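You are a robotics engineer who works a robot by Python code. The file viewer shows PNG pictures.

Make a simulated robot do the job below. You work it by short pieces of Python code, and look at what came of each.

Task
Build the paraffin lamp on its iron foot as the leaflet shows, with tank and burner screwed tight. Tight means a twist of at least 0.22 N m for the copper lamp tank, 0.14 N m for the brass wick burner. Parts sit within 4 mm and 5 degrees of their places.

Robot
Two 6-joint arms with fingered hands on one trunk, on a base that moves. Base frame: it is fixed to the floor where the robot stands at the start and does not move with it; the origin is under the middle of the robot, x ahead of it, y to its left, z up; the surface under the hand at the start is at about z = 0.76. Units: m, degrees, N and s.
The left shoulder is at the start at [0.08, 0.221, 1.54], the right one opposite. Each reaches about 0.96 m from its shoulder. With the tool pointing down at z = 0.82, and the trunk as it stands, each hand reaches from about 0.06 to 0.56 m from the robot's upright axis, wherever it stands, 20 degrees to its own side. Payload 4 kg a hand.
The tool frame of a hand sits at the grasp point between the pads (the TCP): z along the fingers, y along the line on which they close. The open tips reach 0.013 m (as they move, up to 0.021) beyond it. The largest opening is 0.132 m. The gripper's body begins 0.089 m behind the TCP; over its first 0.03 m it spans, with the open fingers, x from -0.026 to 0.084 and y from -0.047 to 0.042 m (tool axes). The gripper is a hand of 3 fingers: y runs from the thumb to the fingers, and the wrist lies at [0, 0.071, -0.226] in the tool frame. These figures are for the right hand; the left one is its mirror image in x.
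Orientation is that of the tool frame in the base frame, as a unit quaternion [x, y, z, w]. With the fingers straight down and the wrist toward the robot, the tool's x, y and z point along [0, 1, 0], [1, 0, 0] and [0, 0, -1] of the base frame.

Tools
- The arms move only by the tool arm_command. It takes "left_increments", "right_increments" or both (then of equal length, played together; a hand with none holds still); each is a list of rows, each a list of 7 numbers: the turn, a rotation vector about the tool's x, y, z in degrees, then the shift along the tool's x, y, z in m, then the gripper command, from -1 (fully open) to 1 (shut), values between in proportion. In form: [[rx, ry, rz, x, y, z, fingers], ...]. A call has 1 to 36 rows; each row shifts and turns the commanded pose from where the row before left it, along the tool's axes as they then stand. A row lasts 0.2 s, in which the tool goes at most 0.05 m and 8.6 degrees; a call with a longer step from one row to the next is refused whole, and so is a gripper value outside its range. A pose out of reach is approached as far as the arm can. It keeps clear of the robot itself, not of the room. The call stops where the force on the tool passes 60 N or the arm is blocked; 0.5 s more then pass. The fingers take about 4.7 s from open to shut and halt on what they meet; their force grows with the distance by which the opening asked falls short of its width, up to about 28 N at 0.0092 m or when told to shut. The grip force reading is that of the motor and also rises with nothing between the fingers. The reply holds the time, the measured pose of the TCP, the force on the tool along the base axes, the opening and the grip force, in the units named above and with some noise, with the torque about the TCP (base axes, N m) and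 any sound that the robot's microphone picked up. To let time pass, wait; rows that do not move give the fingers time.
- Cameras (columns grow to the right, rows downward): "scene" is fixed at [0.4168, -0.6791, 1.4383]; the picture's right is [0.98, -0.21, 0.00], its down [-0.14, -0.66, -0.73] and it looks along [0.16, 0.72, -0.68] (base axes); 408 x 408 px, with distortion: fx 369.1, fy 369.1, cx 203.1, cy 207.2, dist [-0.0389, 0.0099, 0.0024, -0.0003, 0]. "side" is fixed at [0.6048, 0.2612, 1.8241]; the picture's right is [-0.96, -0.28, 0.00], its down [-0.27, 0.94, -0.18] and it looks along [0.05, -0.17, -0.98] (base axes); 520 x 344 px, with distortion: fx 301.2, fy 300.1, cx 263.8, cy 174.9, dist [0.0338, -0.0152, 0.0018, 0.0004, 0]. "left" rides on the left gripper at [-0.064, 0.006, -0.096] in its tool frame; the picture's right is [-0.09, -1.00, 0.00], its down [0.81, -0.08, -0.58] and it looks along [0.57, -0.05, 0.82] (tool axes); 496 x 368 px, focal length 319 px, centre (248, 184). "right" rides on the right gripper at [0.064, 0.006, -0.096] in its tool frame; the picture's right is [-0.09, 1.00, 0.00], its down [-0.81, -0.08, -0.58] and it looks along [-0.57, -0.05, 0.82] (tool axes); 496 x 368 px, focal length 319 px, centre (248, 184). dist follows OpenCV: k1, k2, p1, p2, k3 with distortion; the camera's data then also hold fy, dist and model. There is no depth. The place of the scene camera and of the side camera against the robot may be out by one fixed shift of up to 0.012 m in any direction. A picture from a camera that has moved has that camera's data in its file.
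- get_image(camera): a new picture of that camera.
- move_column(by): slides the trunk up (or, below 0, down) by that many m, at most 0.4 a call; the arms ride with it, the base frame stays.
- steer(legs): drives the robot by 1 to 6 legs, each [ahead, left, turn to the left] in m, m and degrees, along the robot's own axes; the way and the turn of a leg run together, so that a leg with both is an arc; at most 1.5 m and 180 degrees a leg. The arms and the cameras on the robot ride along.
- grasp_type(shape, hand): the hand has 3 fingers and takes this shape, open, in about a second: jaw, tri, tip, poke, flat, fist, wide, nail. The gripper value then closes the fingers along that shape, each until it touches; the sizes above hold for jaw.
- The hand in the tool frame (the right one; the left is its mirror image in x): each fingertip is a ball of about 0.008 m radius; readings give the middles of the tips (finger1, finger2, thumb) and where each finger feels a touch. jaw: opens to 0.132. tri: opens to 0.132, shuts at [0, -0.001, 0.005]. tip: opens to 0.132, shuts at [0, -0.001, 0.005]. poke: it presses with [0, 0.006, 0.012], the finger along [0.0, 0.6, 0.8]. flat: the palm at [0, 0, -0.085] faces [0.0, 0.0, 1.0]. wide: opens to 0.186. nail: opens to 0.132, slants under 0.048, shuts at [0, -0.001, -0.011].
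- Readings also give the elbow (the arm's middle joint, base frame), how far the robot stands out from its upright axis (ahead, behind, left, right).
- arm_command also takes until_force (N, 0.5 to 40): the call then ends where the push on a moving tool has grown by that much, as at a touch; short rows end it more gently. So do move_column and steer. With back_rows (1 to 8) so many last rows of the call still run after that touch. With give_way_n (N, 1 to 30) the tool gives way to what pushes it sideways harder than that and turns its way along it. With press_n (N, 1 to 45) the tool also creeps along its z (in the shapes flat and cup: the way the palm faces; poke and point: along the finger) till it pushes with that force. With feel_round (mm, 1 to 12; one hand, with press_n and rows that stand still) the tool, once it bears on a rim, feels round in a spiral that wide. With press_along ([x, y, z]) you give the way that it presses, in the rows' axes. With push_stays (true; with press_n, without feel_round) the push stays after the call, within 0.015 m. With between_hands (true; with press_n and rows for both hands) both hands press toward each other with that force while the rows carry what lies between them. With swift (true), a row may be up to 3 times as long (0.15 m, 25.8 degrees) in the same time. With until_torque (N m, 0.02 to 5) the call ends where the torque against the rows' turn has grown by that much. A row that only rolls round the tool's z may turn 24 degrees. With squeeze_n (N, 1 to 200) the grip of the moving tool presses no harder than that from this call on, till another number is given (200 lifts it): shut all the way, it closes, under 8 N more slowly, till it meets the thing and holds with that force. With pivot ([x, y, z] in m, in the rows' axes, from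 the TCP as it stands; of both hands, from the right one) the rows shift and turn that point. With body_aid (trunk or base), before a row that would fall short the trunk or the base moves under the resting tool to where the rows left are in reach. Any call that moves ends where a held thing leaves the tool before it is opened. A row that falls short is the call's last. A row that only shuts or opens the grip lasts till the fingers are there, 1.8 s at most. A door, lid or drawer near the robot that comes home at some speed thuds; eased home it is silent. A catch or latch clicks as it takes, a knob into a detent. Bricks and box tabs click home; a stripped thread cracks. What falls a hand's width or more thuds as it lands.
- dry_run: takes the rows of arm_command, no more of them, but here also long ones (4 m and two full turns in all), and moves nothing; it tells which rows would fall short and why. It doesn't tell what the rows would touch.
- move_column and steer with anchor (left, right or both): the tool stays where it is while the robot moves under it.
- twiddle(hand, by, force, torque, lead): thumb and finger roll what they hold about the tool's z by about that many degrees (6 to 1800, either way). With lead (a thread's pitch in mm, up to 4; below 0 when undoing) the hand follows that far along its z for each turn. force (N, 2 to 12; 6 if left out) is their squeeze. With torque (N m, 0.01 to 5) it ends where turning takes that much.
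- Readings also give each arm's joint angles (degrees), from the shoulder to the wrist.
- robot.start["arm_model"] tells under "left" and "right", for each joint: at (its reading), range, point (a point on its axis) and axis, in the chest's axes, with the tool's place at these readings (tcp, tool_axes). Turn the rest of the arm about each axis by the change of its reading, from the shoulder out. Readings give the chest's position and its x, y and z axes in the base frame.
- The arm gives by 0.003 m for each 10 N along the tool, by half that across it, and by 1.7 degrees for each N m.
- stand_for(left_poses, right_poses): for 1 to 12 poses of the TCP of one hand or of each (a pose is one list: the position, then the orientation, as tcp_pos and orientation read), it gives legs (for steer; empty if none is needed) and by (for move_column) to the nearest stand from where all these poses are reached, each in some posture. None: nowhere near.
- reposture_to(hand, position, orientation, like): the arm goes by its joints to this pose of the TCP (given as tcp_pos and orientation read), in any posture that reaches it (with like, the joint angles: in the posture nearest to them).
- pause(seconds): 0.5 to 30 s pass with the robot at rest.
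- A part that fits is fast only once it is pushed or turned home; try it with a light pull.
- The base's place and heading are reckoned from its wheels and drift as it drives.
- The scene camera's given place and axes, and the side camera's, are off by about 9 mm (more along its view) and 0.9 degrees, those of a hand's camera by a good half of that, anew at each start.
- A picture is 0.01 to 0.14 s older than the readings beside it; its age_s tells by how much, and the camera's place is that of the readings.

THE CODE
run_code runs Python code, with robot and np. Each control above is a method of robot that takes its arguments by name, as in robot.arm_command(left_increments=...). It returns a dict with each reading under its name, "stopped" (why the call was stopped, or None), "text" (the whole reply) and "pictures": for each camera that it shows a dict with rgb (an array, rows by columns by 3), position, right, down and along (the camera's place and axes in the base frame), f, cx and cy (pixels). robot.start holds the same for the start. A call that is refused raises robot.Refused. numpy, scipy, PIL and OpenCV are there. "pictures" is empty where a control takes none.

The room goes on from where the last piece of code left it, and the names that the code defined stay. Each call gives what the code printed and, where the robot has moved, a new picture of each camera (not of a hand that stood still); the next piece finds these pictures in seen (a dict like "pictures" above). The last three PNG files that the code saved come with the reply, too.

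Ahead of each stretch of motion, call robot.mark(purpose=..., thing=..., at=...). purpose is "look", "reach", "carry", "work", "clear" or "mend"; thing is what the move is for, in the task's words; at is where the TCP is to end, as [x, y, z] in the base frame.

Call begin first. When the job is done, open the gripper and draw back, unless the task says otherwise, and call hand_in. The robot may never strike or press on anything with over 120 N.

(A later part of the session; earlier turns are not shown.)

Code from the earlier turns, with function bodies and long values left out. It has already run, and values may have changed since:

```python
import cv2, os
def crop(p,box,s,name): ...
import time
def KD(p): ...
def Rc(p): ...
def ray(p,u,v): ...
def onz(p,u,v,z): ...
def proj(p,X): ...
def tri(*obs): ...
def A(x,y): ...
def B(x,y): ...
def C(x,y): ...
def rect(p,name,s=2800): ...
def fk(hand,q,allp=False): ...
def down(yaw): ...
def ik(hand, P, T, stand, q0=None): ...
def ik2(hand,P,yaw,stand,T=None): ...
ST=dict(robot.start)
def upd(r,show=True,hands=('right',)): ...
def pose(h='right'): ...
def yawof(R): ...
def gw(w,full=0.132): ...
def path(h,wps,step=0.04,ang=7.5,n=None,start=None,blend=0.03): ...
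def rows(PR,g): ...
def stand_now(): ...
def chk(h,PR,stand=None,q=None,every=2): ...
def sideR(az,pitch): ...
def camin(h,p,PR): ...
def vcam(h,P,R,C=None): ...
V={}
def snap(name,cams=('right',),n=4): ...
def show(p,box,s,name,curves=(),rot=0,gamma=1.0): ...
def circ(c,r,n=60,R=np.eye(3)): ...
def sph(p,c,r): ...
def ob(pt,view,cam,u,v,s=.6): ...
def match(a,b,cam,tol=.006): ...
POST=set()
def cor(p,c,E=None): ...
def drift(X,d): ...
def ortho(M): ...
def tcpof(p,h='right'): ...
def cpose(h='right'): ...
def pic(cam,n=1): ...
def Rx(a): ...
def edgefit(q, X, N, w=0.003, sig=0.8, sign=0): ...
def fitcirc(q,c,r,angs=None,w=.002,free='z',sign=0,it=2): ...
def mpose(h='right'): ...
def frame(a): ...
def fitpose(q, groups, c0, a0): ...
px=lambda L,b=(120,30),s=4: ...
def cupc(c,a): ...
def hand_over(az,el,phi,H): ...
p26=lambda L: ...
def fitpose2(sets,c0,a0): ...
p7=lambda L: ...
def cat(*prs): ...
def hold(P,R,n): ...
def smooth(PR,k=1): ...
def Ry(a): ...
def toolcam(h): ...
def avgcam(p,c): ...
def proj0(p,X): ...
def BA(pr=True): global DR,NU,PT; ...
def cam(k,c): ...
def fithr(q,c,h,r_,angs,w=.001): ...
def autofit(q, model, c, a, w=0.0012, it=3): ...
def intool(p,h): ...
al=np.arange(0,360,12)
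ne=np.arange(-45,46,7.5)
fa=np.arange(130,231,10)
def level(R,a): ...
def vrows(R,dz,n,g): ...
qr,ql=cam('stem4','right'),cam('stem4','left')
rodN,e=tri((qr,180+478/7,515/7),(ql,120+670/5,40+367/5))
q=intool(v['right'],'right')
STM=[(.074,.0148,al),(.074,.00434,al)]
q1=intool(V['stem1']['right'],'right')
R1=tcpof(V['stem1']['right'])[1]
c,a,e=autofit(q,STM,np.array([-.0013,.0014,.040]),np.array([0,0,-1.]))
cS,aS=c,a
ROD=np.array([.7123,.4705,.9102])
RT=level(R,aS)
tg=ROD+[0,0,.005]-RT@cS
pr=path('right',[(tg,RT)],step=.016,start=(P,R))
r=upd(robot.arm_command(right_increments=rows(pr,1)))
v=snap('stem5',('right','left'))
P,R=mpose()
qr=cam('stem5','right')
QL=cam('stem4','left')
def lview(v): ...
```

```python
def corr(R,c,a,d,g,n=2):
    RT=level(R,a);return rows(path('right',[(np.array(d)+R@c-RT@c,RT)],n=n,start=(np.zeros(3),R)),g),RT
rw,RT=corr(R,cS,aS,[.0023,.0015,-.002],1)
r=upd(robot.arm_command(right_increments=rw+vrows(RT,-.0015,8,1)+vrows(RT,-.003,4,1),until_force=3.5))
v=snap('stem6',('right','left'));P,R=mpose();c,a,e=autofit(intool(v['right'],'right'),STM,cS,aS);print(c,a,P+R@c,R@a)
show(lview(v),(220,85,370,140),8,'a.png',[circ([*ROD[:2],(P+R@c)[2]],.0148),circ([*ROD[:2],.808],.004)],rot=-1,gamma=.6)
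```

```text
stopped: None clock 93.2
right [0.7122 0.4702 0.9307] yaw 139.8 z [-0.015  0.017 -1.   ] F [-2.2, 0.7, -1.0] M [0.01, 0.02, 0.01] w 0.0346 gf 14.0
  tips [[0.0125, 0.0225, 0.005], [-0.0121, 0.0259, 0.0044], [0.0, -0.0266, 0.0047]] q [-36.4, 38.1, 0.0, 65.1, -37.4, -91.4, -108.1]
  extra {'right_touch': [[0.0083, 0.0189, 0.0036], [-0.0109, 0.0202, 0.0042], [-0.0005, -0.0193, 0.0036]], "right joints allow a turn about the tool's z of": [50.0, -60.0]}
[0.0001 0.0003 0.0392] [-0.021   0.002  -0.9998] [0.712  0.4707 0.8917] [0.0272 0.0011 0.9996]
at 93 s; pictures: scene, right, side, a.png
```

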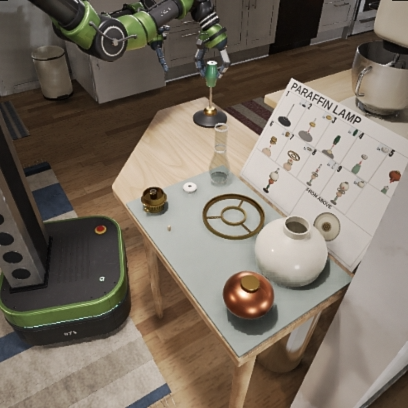

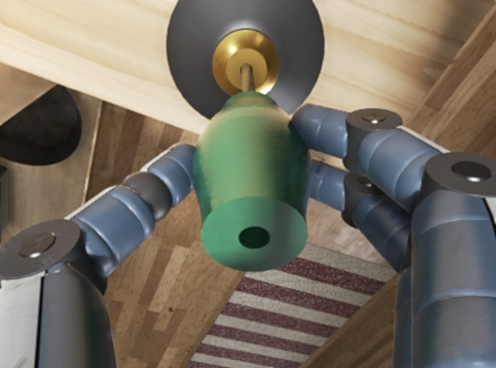

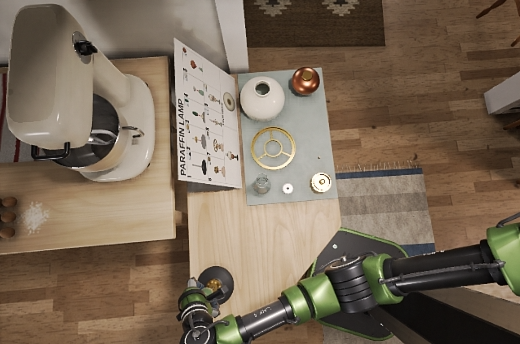

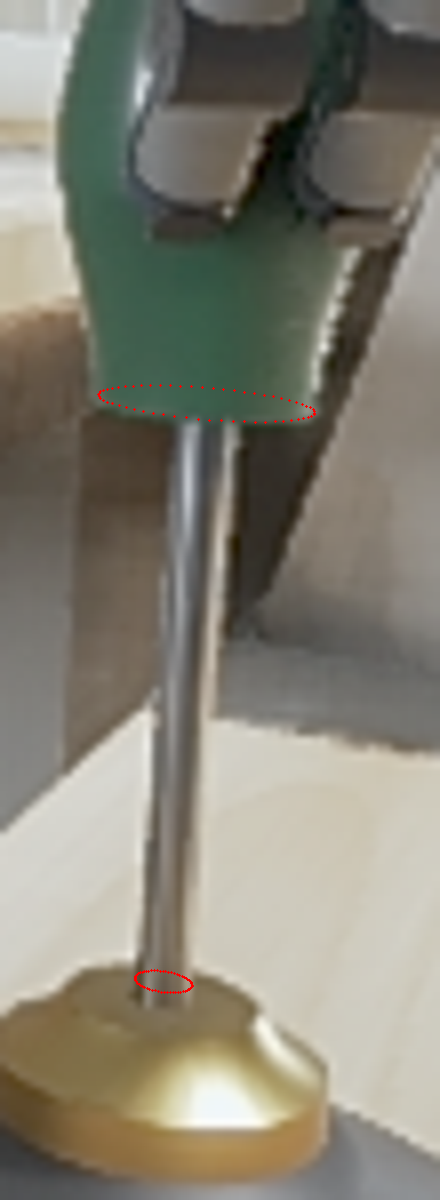

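```python
rw,RT=corr(R,c,.7*a+.3*aS,[0,0,-.008],1)
rw,RT=corr(R,c,a,[0,0,-.008],1)
r=upd(robot.arm_command(right_increments=rw+vrows(RT,-.005,14,1)+vrows(RT,-.0015,9,1),until_force=6))
v=snap('stem7',('right','left'));P,R=mpose();c,a,e=autofit(intool(v['right'],'right'),[STM[0],STM[2]],c,a);print(c,a,P+R@c,R@a)
show(lview(v),(220,85,390,150),7,'a.png',[circ([*ROD[:2],(P+R@c)[2]],.0148)],rot=-1,gamma=.6)
```

```text
stopped: stopped in row 25 (right hand): the force on the tool changed by as much as was asked; the commanded pose now lies on the row's line, as far along as the tool got clock 98.7
right [0.7124 0.4696 0.8446] yaw 139.8 z [ 0.014  0.017 -1.   ] F [-2.4, -0.5, -0.1] M [-0.04, 0.01, -0.01] w 0.035 gf 14.2
  tips [[0.0125, 0.0225, 0.005], [-0.0121, 0.0259, 0.0044], [0.0, -0.0266, 0.0047]] q [-36.8, 37.3, 0.0, 52.0, -39.1, -79.7, -98.5]
  extra {'right_touch': [[0.0078, 0.0188, 0.0048], [-0.0106, 0.019, 0.0037], [-0.0005, -0.0207, 0.0034]], "right joints allow a turn about the tool's z of": [30.0, -60.0], 'stopped in row 25 (right hand)': "the force on the tool changed by as much as was asked; the commanded pose now lies on the row's line, as far along as the tool got"}
[0.0001 0.0004 0.0392] [-0.0209  0.0002 -0.9998] [0.7124 0.4708 0.8058] [-0.0001 -0.0016  1.    ]
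at 99 s; pictures: scene, right, side, a.png
```

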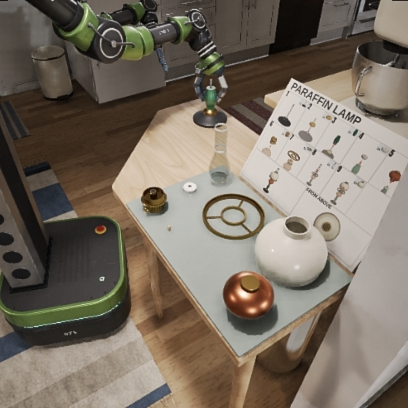

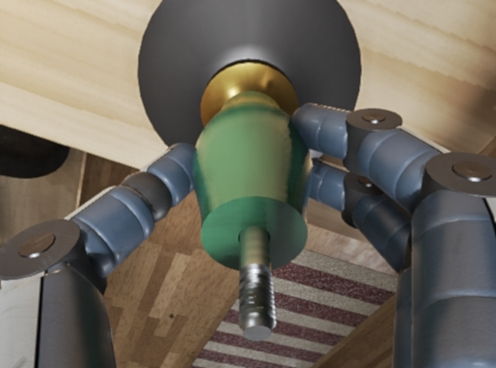

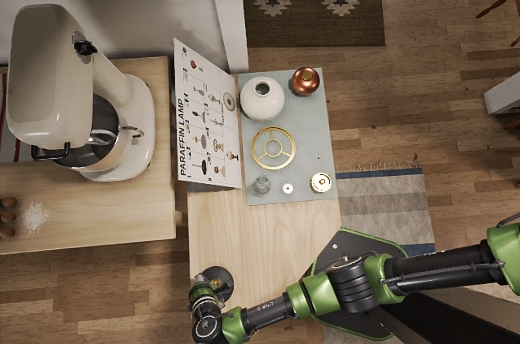

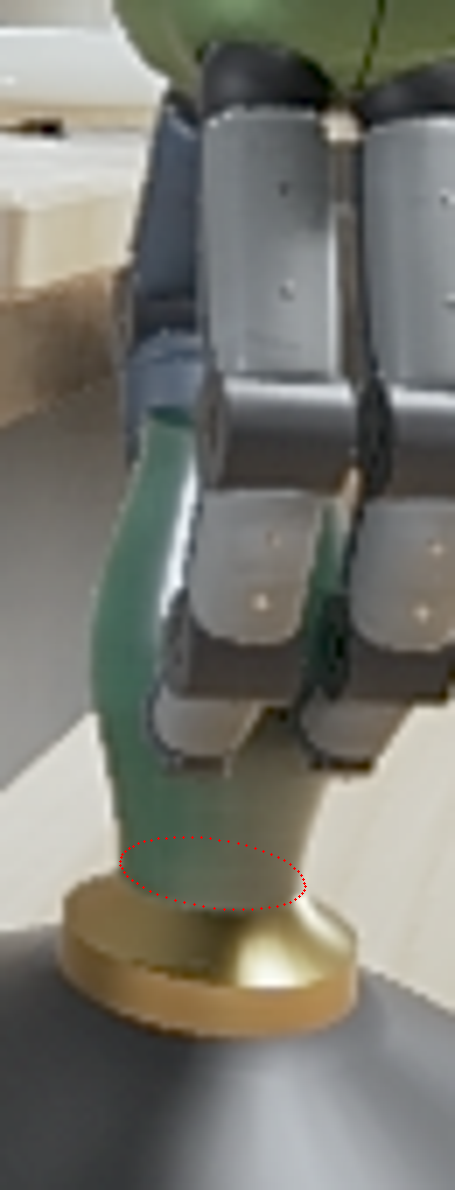

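```python
w=PT['white hole']
q=cam('stem3','left');show(q,(365,35,425,100),16,'a.png',[circ([*w[:2],z],r_,30) for z,r_ in[(.768,.0185),(.778,.0185)]],rot=-1,gamma=1.4)
q=cam('stem1','right');show(q,(278,285,348,355),14,'b.png',[circ([*w[:2],z],r_,30) for z,r_ in[(.768,.0185),(.778,.0185)]],gamma=2.5)
rc=PT['ring c']
q=cam('stem3','left');show(q,(305,15,385,145),10,'c.png',[circ([*rc[:2],z],r_,60) for z,r_ in[(.768,.08),(.779,.08),(.768,.033),(.775,.033)]],rot=-1,gamma=.6)
```

```text
at 99 s; pictures: a.png, b.png, c.png
```

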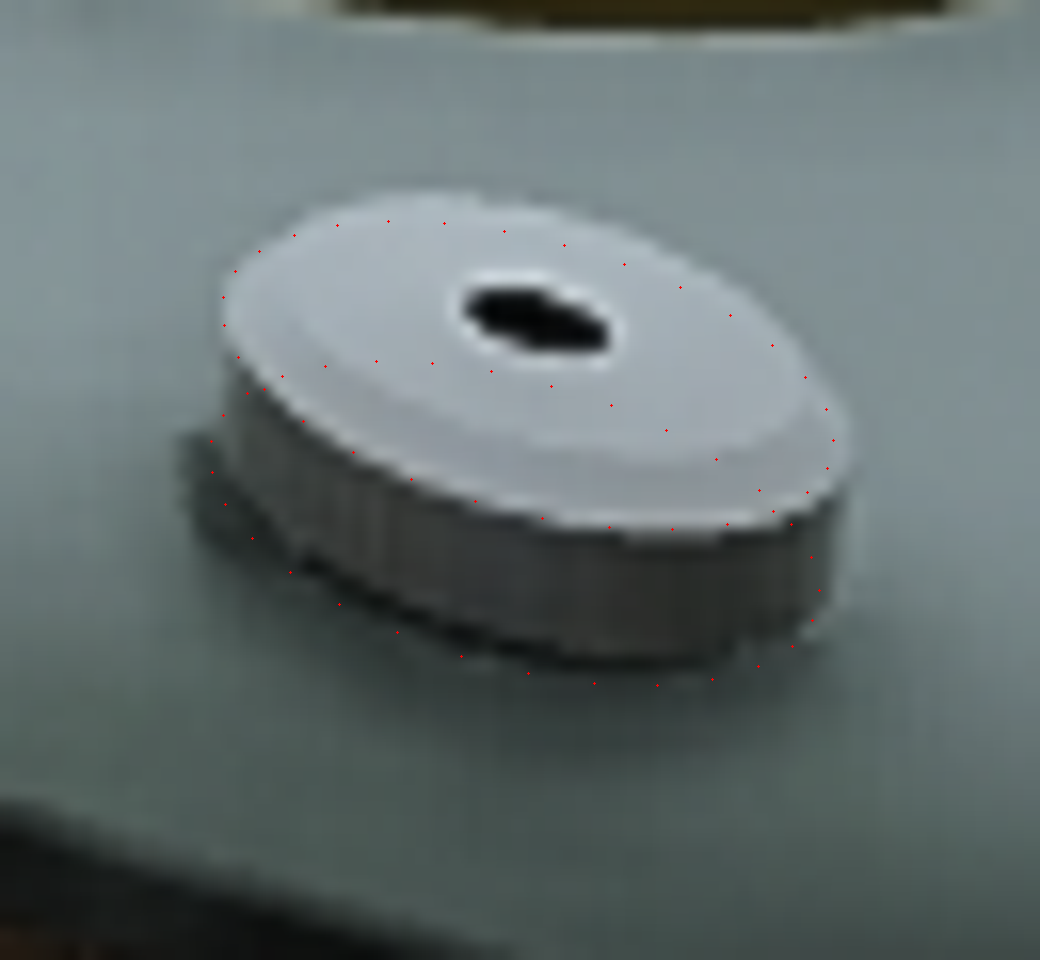

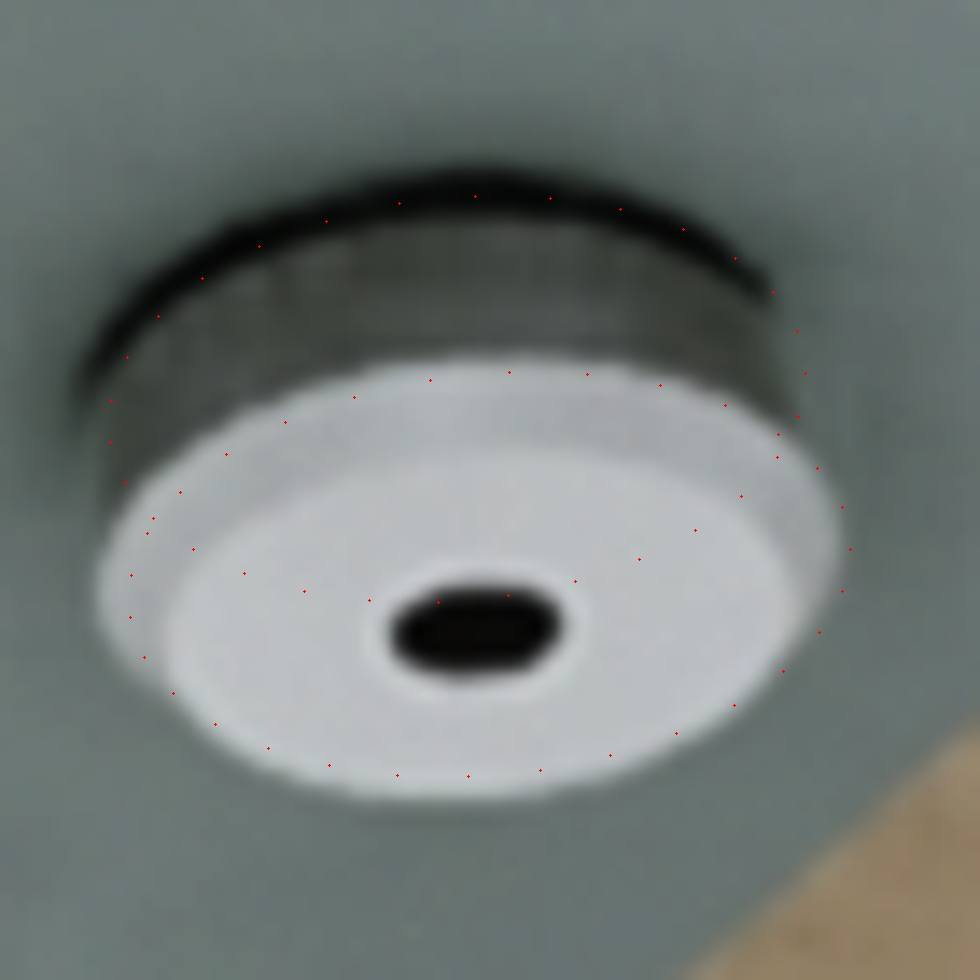

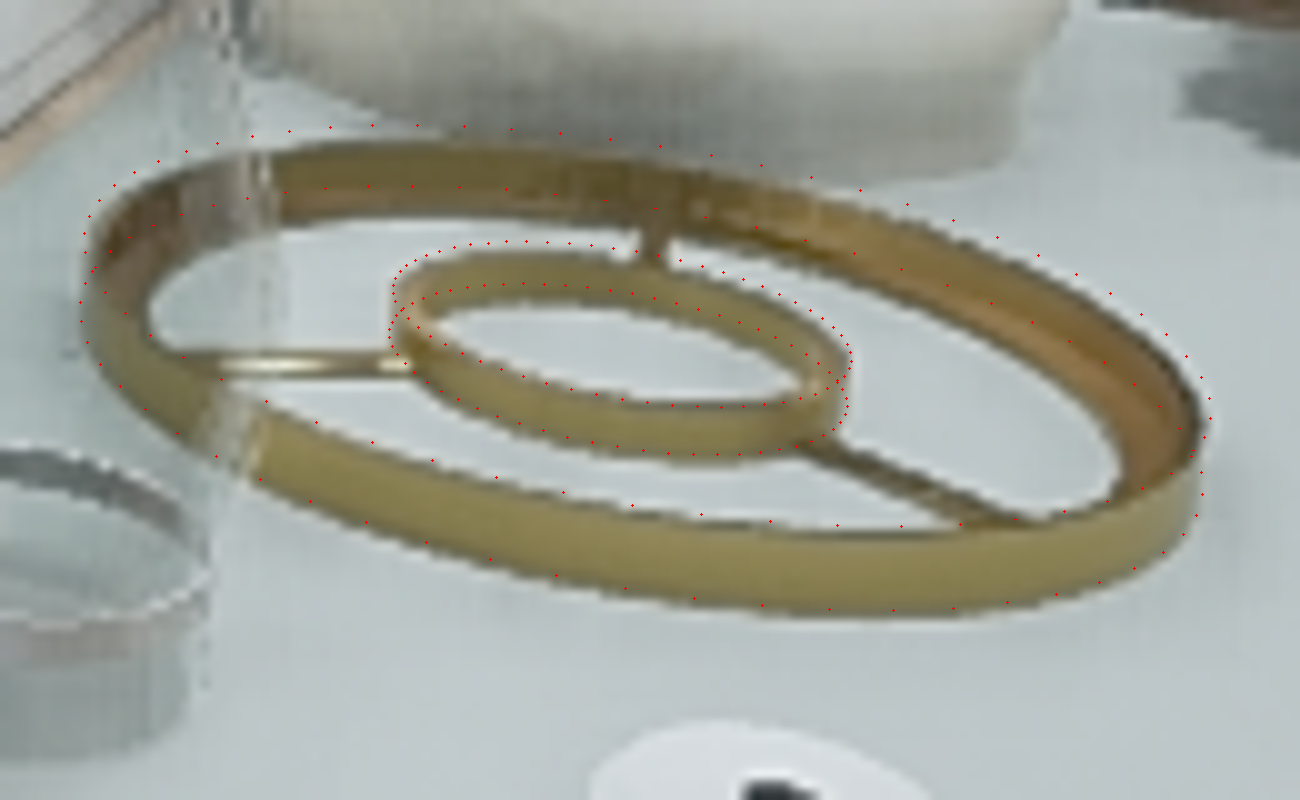

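```python
P0,R0=V['ho2']['right']['tcp']
X,e=tri((cam('ho1','left'),747/2.6,698/2.6),(cam('ho2','left'),292.5,326.5));print('box led in tool',R0.T@(X-P0),e)
def boxpts(P,R,lo,hi):
    g=[np.linspace(a,b,12) for a,b in zip(lo,hi)];o=[]
    for i in range(3):
        for s in(0,-1):
            for t in(0,-1):
                p=np.zeros((12,3));p[:,i]=g[i];p[:,(i+1)%3]=g[(i+1)%3][s];p[:,(i+2)%3]=g[(i+2)%3][t];o.append(P+p@R.T)
    return o
show(cam('ho1','left'),(80,200,330,368),5,'a.png',boxpts(P0,R0,[-.05,-.02,-.15],[-.028,.02,-.11]),gamma=.6)
k='cup1';show(cam(k,'scene'),(180,90,300,260),7,'b.png',boxpts(*V[k]['right']['tcp'],[-.05,-.02,-.15],[-.028,.02,-.11]),gamma=.6)
k='rod2';show(cam(k,'scene'),(90,20,220,210),6,'c.png',boxpts(*V[k]['right']['tcp'],[-.05,-.02,-.15],[-.028,.02,-.11]),gamma=.6)
```

```text
box led in tool [-0.0428  0.0002 -0.1028] [0.0003, 0.0003]
at 99 s; pictures: a.png, b.png, c.png
```

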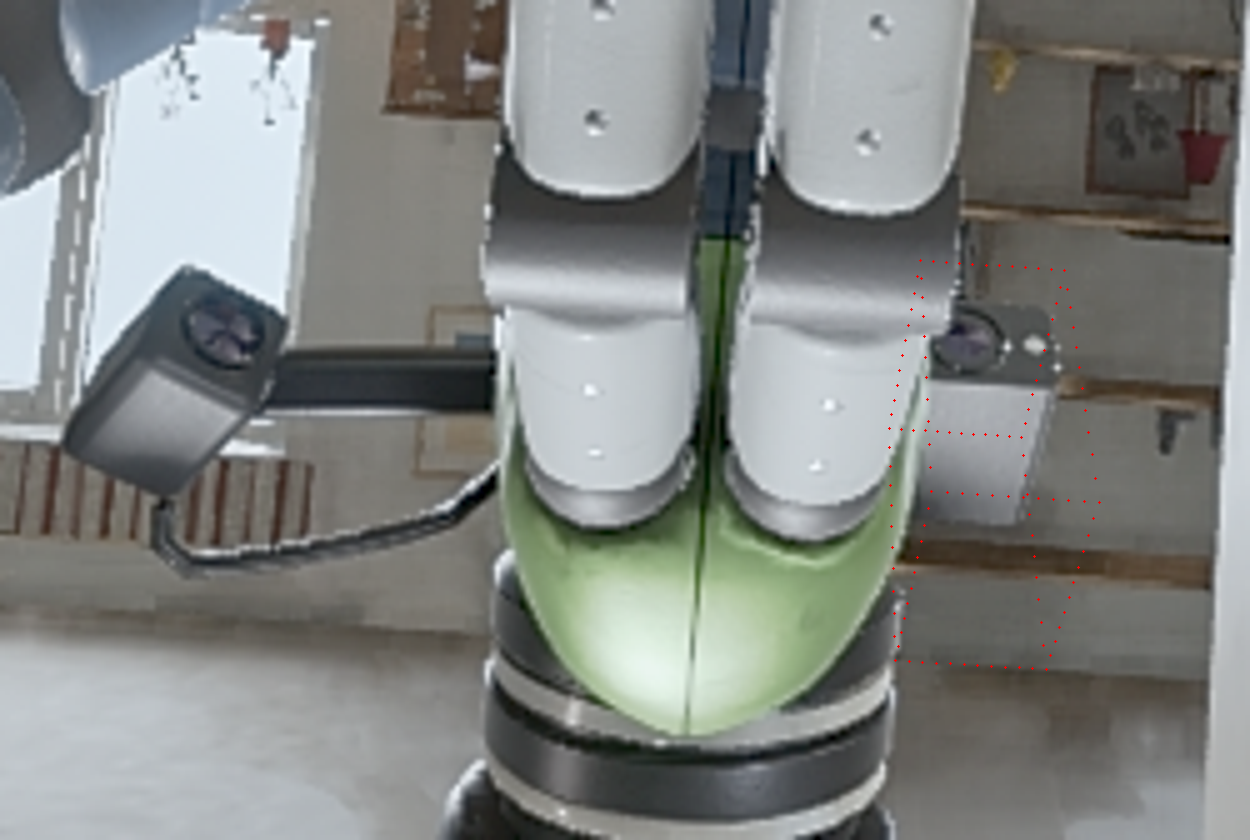

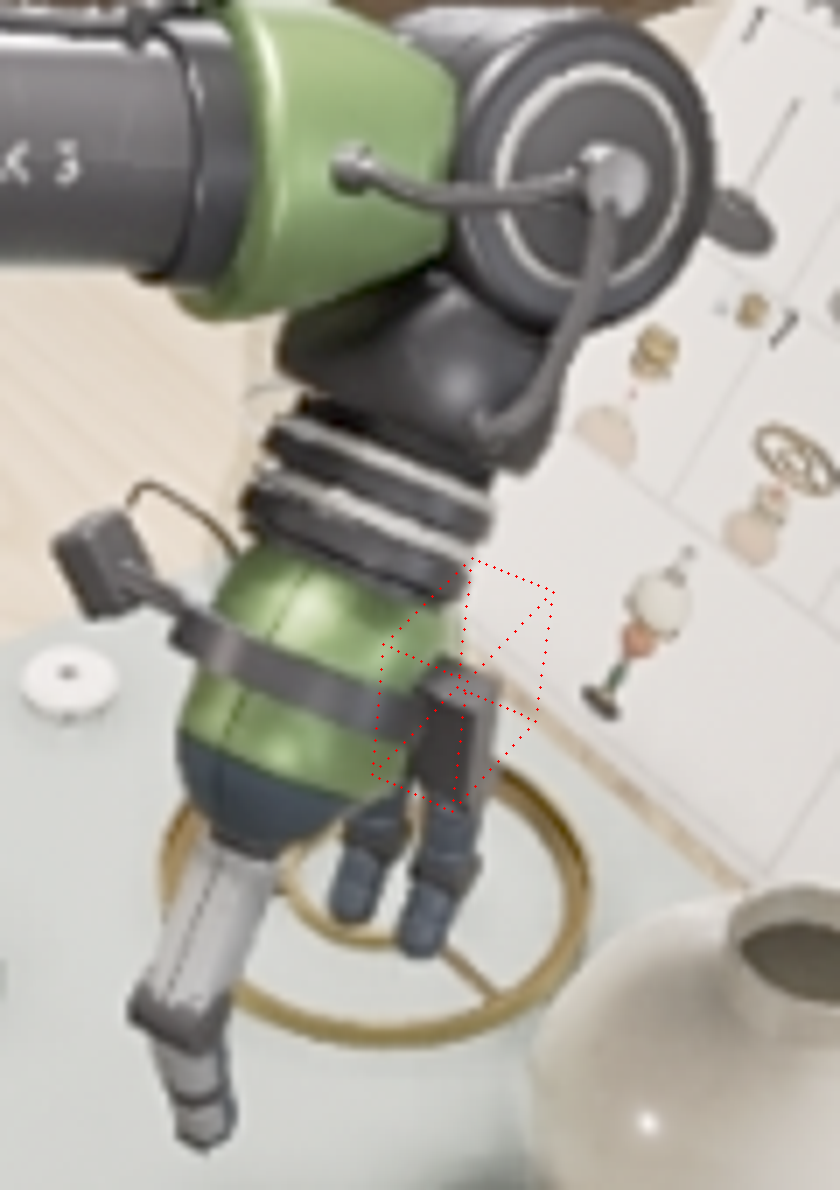

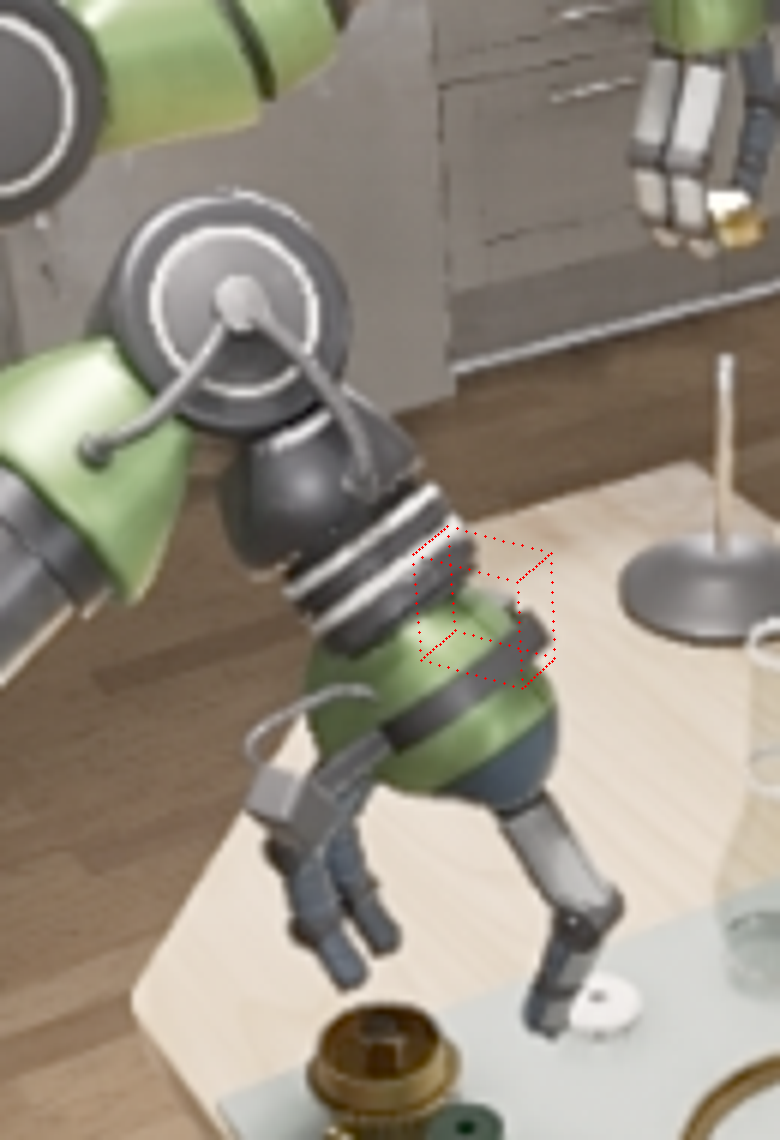

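```python
def go(h,PR,g,pre=(),**kw):
    rw=list(pre)+rows(PR,g);d=robot.dry_run(**{h+'_increments':rw})['text']
    if 'short' in d: print(d);raise RuntimeError('short')
    return upd(robot.arm_command(**{h+'_increments':rw},**kw),hands=(h,))
P,R=mpose();g=gw(.052)
robot.mark(purpose='clear',thing='green stem',at=[.712,.47,.95])
upd(robot.arm_command(right_increments=[[0,0,0,0,0,0,g]]),show=False)
robot.mark(purpose='reach',thing='white disc',at=[.565,.095,.782])
pr=smooth(path('right',[(P+[0,0,.115],down(140)),([.545,.19,.935],down(128)),([.563,.096,.85],down(125))],start=(P,R),step=.036),1)
r=go('right',pr,g)
v=snap('wh1',('right','left'));q=cam('wh1','right')
c=fitcirc(q,PT['white hole'],.0044,free='r',w=.004,it=4);print(c);print(fitcirc(q,c[0]-[0,0,.002],.019,free='r'))
show(q,(170,30,330,170),6,'a.png',[circ(c[0],.0044),circ(c[0]-[0,0,.002],.019)],gamma=1.5)
show(lview(v),(230,70,420,170),6,'b.png',[circ([*ROD[:2],z],.0148) for z in(.806,.88)],rot=-1,gamma=.6)
```

```text
stopped: None clock 104.6
right [0.5616 0.0978 0.8499] yaw 124.9 z [-0.003  0.001 -1.   ] F [0.0, 0.0, -0.3] M [0.0, 0.0, 0.02] w 0.0519 gf 0.0
  tips [[0.0119, 0.0327, 0.0048], [-0.0119, 0.0335, 0.0051], [-0.0006, -0.036, 0.0038]] q [-0.3, -4.3, 0.0, 110.7, -31.8, -82.0, -127.1]
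  extra {"right joints allow a turn about the tool's z of": [50.0, -40.0]}
(array([0.5649, 0.0951, 0.7802]), np.float64(0.00427), 1e-05)
(array([0.5645, 0.095 , 0.7782]), np.float64(0.01899), 6e-05)
at 105 s; pictures: scene, right, side, a.png, b.png
```

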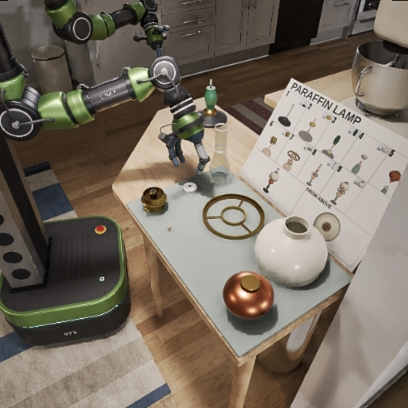

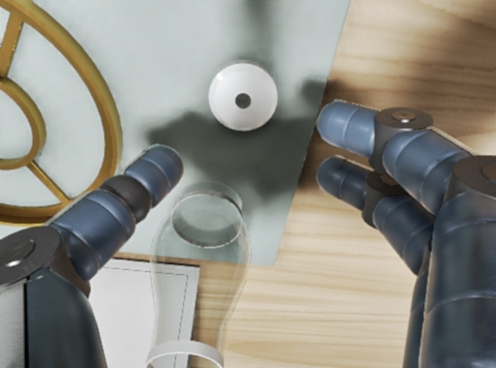

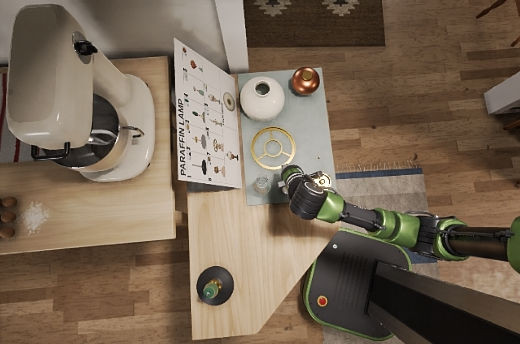

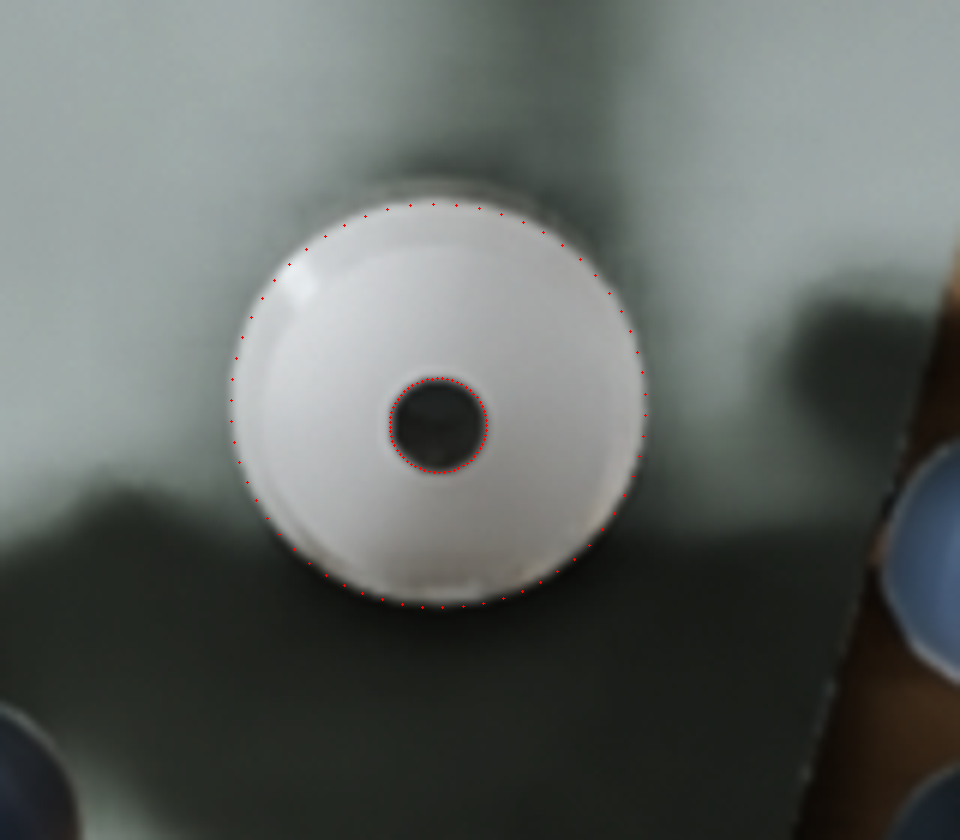

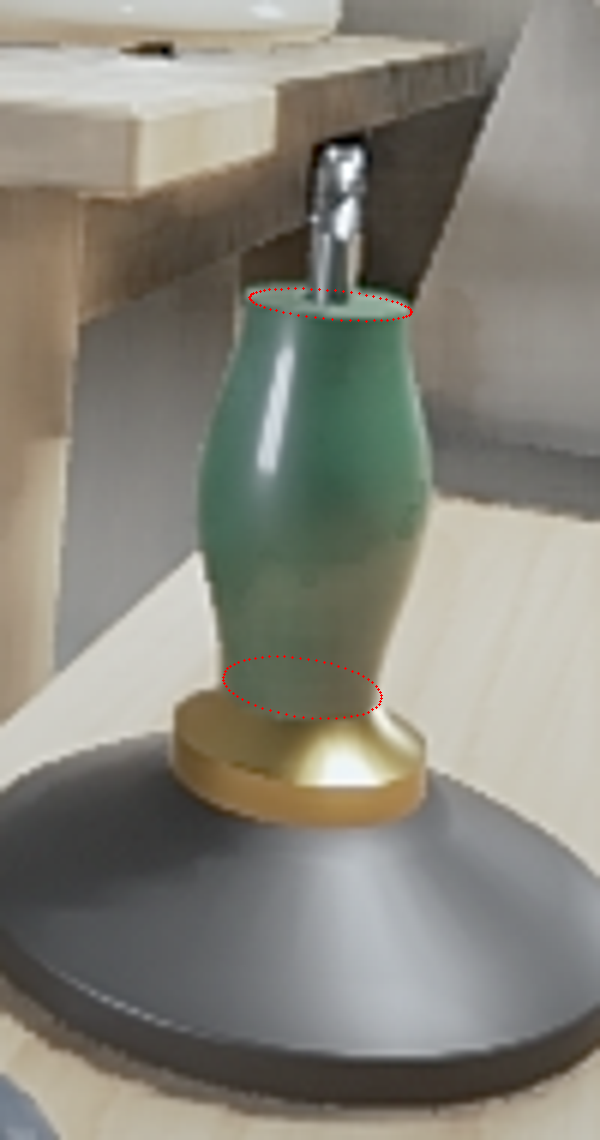

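```python
P,R=mpose();Rg=down(125)@Rx(-.3);g=gw(.046)
tg=np.array([.5647,.0950,.7865])-.001*Rg[:,1]
r=go('right',path('right',[(tg+[0,0,.02],Rg),(tg,Rg)],start=(P,R),step=.014),g)
r=upd(robot.arm_command(right_increments=[[0,0,0,0,0,0,g]]*7,press_n=3))
v=snap('wh2');q=intool(v['right'],'right')
WM=[(.0125,.0043,al),(.0098,.019,np.r_[ne,fa])]
c0=autofit(q,WM,np.array([0,.001,.0145]),np.array([0,0,-1.]),w=.002);print(c0)
r=upd(robot.arm_command(right_increments=[[0,0,0,0,0,0,gw(.018)]]*3,press_n=3,squeeze_n=11));time.sleep(.7)
v=snap('wh3');q=intool(v['right'],'right');c,a,e=autofit(q,WM,*c0[:2],w=.002);print(c,a,e)
show(q,(150,70,350,230),5,'a.png',[circ(c+h*a,r_,60,frame(a)) for h,r_,_ in WM],gamma=1.2)
```

```text
stopped: None clock 106.3
right [0.5658 0.0924 0.7875] yaw 124.9 z [-0.003  0.003 -1.   ] F [0.4, 0.3, 0.2] M [0.0, 0.01, 0.0] w 0.0454 gf 0.0
  tips [[0.0119, 0.0307, 0.0056], [-0.0122, 0.032, 0.0047], [-0.0004, -0.0321, 0.0048]] q [0.4, -4.5, 0.0, 100.4, -32.8, -72.8, -121.9]
  extra {"right joints allow a turn about the tool's z of": [70.0, -40.0]}
stopped: None clock 107.8
right [0.5652 0.0945 0.7829] yaw 124.9 z [-0.003  0.001 -1.   ] F [0.4, 1.0, 2.9] M [0.03, 0.01, 0.0] w 0.0459 gf 0.1
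  tips [[0.0118, 0.0312, 0.0054], [-0.0122, 0.032, 0.0047], [-0.0004, -0.0321, 0.0048]] q [0.3, -4.5, 0.0, 99.6, -32.9, -72.1, -121.4]
  extra {'left_mean force': [0.07, 0.12, -0.08], 'right_mean force': [-0.25, -0.17, 1.32], 'right_touch': [[0.0105, 0.0314, 0.0157], [-0.0118, 0.0314, 0.015], [-0.0007, -0.0354, 0.0139]], "right joints allow a turn about the tool's z of": [70.0, -40.0]}
(array([0.0008, 0.0018, 0.0138]), array([-0.0163, -0.0022, -0.9999]), 5.9755732246030615e-05)
stopped: None clock 109.0
right [0.5659 0.0938 0.7822] yaw 124.9 z [-0.003  0.003 -1.   ] F [-0.3, 0.7, 1.2] M [0.05, 0.01, 0.01] w 0.0309 gf 11.6
  tips [[0.0119, 0.022, 0.0044], [-0.0125, 0.0228, 0.0053], [-0.0001, -0.0222, 0.003]] q [0.4, -4.5, 0.0, 99.6, -32.9, -72.1, -121.4]
  extra {'left_mean force': [-0.06, -0.11, 0.01], 'right_mean force': [-0.18, 0.07, 1.43], 'right_touch': [[0.0084, 0.0184, 0.0044], [-0.0104, 0.0186, 0.0074], [-0.0018, -0.0164, 0.004]], "right joints allow a turn about the tool's z of": [70.0, -40.0]}
[0.0009 0.0013 0.0126] [-0.0184  0.0126 -0.9998] 6.287120144509405e-05
at 109 s; pictures: scene, right, side, a.png
```

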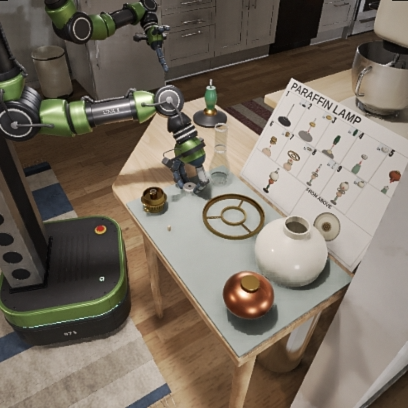

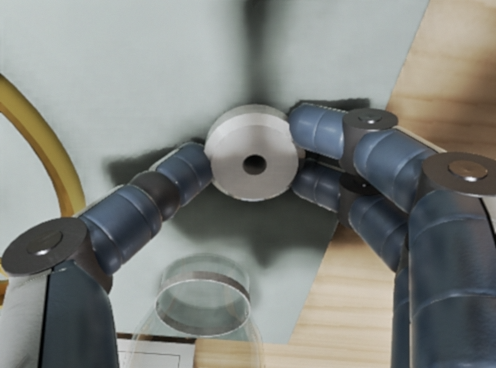

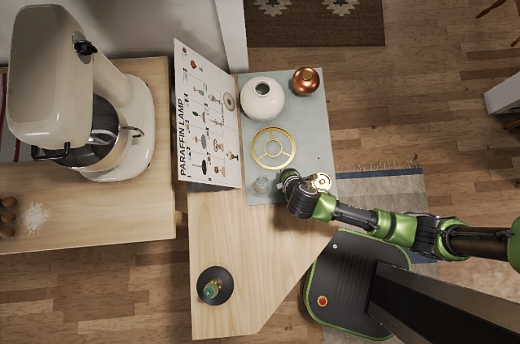

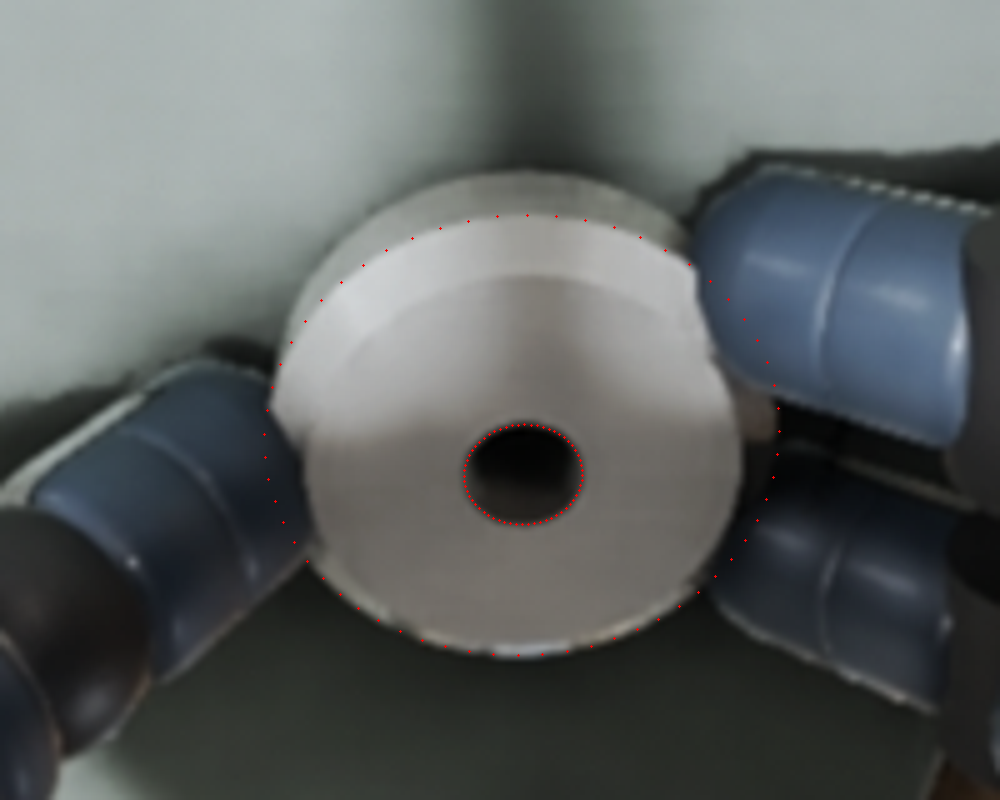

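```python
g=gw(.018);P,R=mpose()
robot.mark(purpose='carry',thing='white disc',at=[.712,.47,.893])
r=upd(robot.arm_command(right_increments=vrows(R,.003,1,g)+vrows(R,.006,3,g)));time.sleep(1.5)
v=snap('wh4');q=intool(v['right'],'right');c,a,e=autofit(q,WM,c,a,w=.002);print(c,a,e)
```

```text
stopped: None clock 110.4
right [0.5659 0.0936 0.802 ] yaw 124.9 z [-0.003  0.001 -1.   ] F [0.4, -0.1, 0.3] M [-0.02, 0.02, -0.03] w 0.0309 gf 11.1
  tips [[0.0119, 0.022, 0.0044], [-0.0125, 0.0228, 0.0053], [-0.0001, -0.0222, 0.003]] q [0.3, -4.5, 0.0, 102.9, -32.4, -74.9, -123.2]
  extra {'right_touch': [[0.0085, 0.0182, 0.0046], [-0.0088, 0.0181, 0.0045], [-0.0009, -0.0153, 0.0034]], "right joints allow a turn about the tool's z of": [60.0, -40.0]}
[0.0006 0.0012 0.0131] [-0.0189  0.0284 -0.9994] 6.460442226459157e-05
at 110 s; pictures: scene, right, side
```

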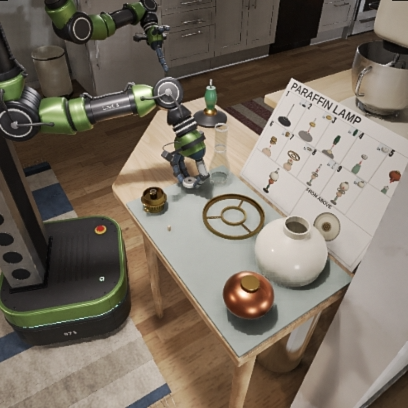

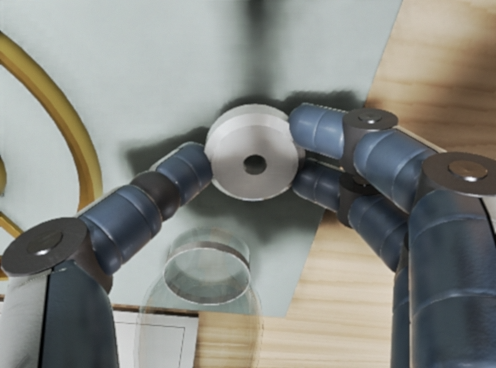

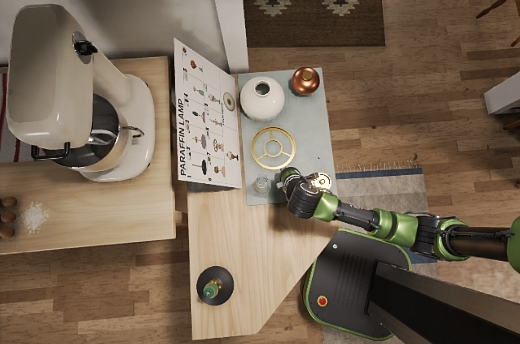

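```python
upd(robot.pause(seconds=2),show=False)
v=snap('wh5');c2,a2,e=autofit(intool(v['right'],'right'),WM,c,a);print(c2,a2,e)
if np.linalg.norm(c2-c)<.0004 and np.linalg.norm(a2-a)<.012:
    c,a=c2,a2;P,R=mpose();aW=a+[.012,0,0];RT=level(down(140),aW);tg=ROD+[0,0,.008]-RT@c
    pr=smooth(path('right',[([.552,.115,.84],down(125)),([.555,.20,.90],down(128)),(tg+[-.012,-.025,.03],RT),(tg+[0,0,.018],RT),(tg,RT)],start=(P,R),step=.028),1)
    r=go('right',pr,g)
    v=snap('wh6',('right','left'));P,R=mpose();c,a,e=autofit(intool(v['right'],'right'),WM,c,a);print(c,a,P+R@c,R@a)
    print(fitcirc(cam('wh6','right'),[*ROD[:2],.768],.062,angs=np.r_[np.arange(-65,10,5),np.arange(90,165,5)],w=.004,free='r',sign=1))
    show(lview(v),(210,80,300,145),14,'a.png',[circ([*ROD[:2],(P+R@c)[2]+.0025],.019),circ(ROD,.004)],rot=-1,gamma=.8)
```

```text
[0.0007 0.001  0.0132] [-0.0163  0.0029 -0.9999] 5.4561697471235994e-05
at 112 s; pictures: scene, side
```

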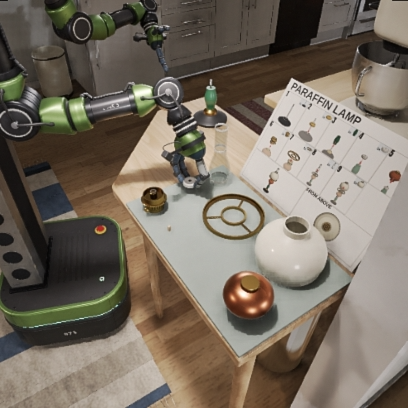

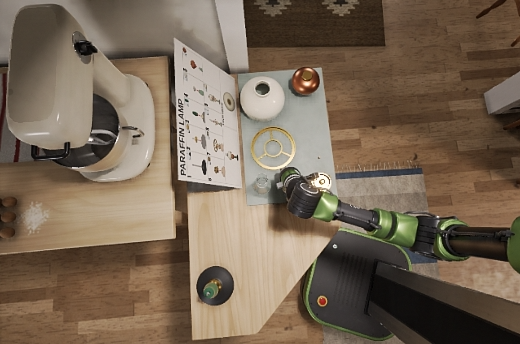

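```python
def shift(k1,k2,b,cam_='right'):
    A_,B_=[cv2.cvtColor(V[k][cam_]['rgb'],cv2.COLOR_RGB2GRAY)[b[1]:b[3],b[0]:b[2]].astype(np.float32) for k in(k1,k2)]
    return cv2.findTransformECC(A_,B_,np.eye(2,3,dtype=np.float32),cv2.MOTION_TRANSLATION)[1][:,2]
s34,s45=shift('wh3','wh4',(230,140,280,190)),shift('wh4','wh5',(230,140,280,190));print(s34,s45)
q=intool(V['wh2']['right'],'right');t=c0[0]+.0125*c0[1];print(fitcirc(q,t,.016,free='r',w=.001))
rt=fitcirc(q,t,.016,free='r',w=.001)[1]
WM=[(.0125,.0043,al),(.0098,.019,np.r_[ne,fa]),(.0125,rt,al)]
for k in['wh2','wh3','wh4','wh5']: print(k,autofit(intool(V[k]['right'],'right'),WM,*(c0[:2] if k=='wh2' else (c2,a2)),w=.0008))
if np.linalg.norm(s45)<.3:
    c,a=c2,np.array([0,.012,-1.]);P,R=mpose();RT=level(down(140),a);tg=ROD+[0,0,.008]-RT@c
    pr=smooth(path('right',[([.552,.115,.84],down(125)),([.555,.20,.90],down(128)),(tg+[-.012,-.025,.03],RT),(tg+[0,0,.018],RT),(tg,RT)],start=(P,R),step=.028),1)
    r=go('right',pr,g)
    v=snap('wh6',('right','left'));P,R=mpose();c,a,e=autofit(intool(v['right'],'right'),WM,c,a,w=.0008);print(c,a,P+R@c,R@a)
    print(fitcirc(cam('wh6','right'),[*ROD[:2],.768],.062,angs=np.r_[np.arange(-65,10,5),np.arange(90,165,5)],w=.004,free='r',sign=1))
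    show(lview(v),(210,80,300,145),14,'a.png',[circ([*ROD[:2],(P+R@c)[2]+.0025],.019),circ(ROD,.004)],rot=-1,gamma=.8)
```

```text
[0.7371 0.0299] [-1.5519 -0.0386]
(array([-0.    ,  0.002 ,  0.0013]), np.float64(0.01624), 0.00019)
wh2 (array([0.0006, 0.0018, 0.014 ]), array([-0.0161, -0.0042, -0.9999]), 0.00011069851230275946)
wh3 (array([0.0002, 0.0012, 0.0135]), array([-0.0082,  0.018 , -0.9998]), 9.192979957504217e-05)
wh4 (array([-0.0001,  0.0012,  0.0141]), array([-0.0083,  0.0298, -0.9995]), 0.00014597638486643638)
wh5 (array([-0.0003,  0.0009,  0.0145]), array([ 0.0022,  0.0048, -1.    ]), 0.0001370951281923342)
at 112 s; pictures: none, as the robot has not moved
```

```python
print(ST['right_fingertips'],ST['right_touch'],ST['right_grip_force'])
for i in range(2):
    upd(robot.pause(seconds=1.5),show=False);v=snap('wh5_%d'%i)
    print(shift('wh5','wh5_%d'%i,(230,140,280,190)),autofit(intool(v['right'],'right'),WM[:2],c2,a2)[:2],ST['right_fingertips'],ST['right_width'],ST['right_grip_force'])
```

```text
[[0.0119, 0.022, 0.0044], [-0.0122, 0.0223, 0.0048], [0.0, -0.0228, 0.0045]] [[0.0073, 0.0171, 0.0054], [-0.0094, 0.0172, 0.0063], [-0.0012, -0.0154, 0.0038]] 11.0
[-0.1858 -0.0047] (array([0.0009, 0.0011, 0.0129]), array([-0.0196, -0.0014, -0.9998])) [[0.0119, 0.022, 0.0044], [-0.0122, 0.0223, 0.0048], [0.0, -0.0228, 0.0045]] 0.0302 11.1
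[-0.1736 -0.0274] (array([0.0009, 0.0011, 0.0129]), array([-0.0193, -0.0003, -0.9998])) [[0.0119, 0.022, 0.0044], [-0.0122, 0.0223, 0.0048], [0.0, -0.0228, 0.0045]] 0.0302 11.0
at 115 s; pictures: scene, side
```

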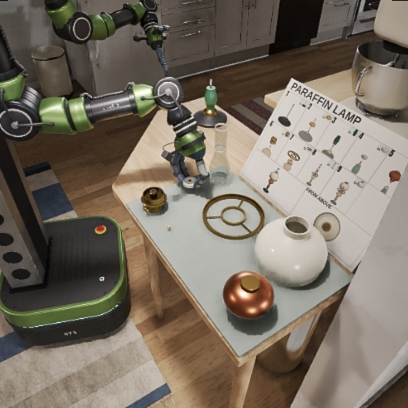

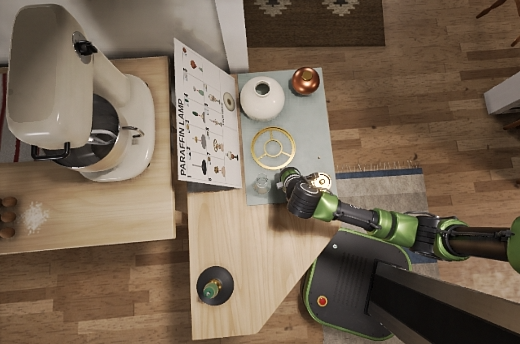

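```python
c,a=np.array([.0005,.0011,.0133]),np.array([-.003,0,-1.]);P,R=mpose();RT=level(down(140),a);tg=ROD+[0,0,.008]-RT@c
pr=smooth(path('right',[([.552,.115,.84],down(125)),([.555,.20,.90],down(128)),(tg+[-.012,-.025,.03],RT),(tg+[0,0,.018],RT),(tg,RT)],start=(P,R),step=.028),1)
r=go('right',pr,g)
v=snap('wh6',('right','left'));P,R=mpose();print(autofit(intool(v['right'],'right'),WM[:2],c,a,w=.0008),P+R@c,R@a)
print(fitcirc(cam('wh6','right'),[*ROD[:2],.768],.062,angs=np.r_[np.arange(-65,10,5),np.arange(90,165,5)],w=.004,free='r',sign=1))
show(lview(v),(210,80,300,145),14,'a.png',[circ([*ROD[:2],(P+R@c)[2]+.0025],.019),circ(ROD,.004)],rot=-1,gamma=.8)
```

```text
stopped: None clock 120.4
right [0.712  0.471  0.9331] yaw 139.9 z [ 0.007  0.003 -1.   ] F [1.4, -0.2, 0.1] M [0.01, -0.01, 0.0] w 0.0302 gf 10.8
  tips [[0.0119, 0.022, 0.0044], [-0.0122, 0.0223, 0.0048], [0.0, -0.0228, 0.0045]] q [-36.9, 37.6, 0.0, 66.2, -38.7, -91.3, -108.3]
  extra {'right_touch': [[0.0083, 0.017, 0.0052], [-0.0091, 0.0166, 0.0045], [-0.0012, -0.0162, 0.0042]], "right joints allow a turn about the tool's z of": [60.0, -60.0]}
(array([0.0012, 0.0009, 0.0129]), array([-0.0361,  0.0057, -0.9993]), 7.794573906022171e-05) [0.7112 0.4714 0.9194] [-0.0036 -0.0013  1.    ]
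(array([0.7123, 0.4718, 0.768 ]), np.float64(0.06138), 0.0001)
at 120 s; pictures: scene, right, side, a.png
```

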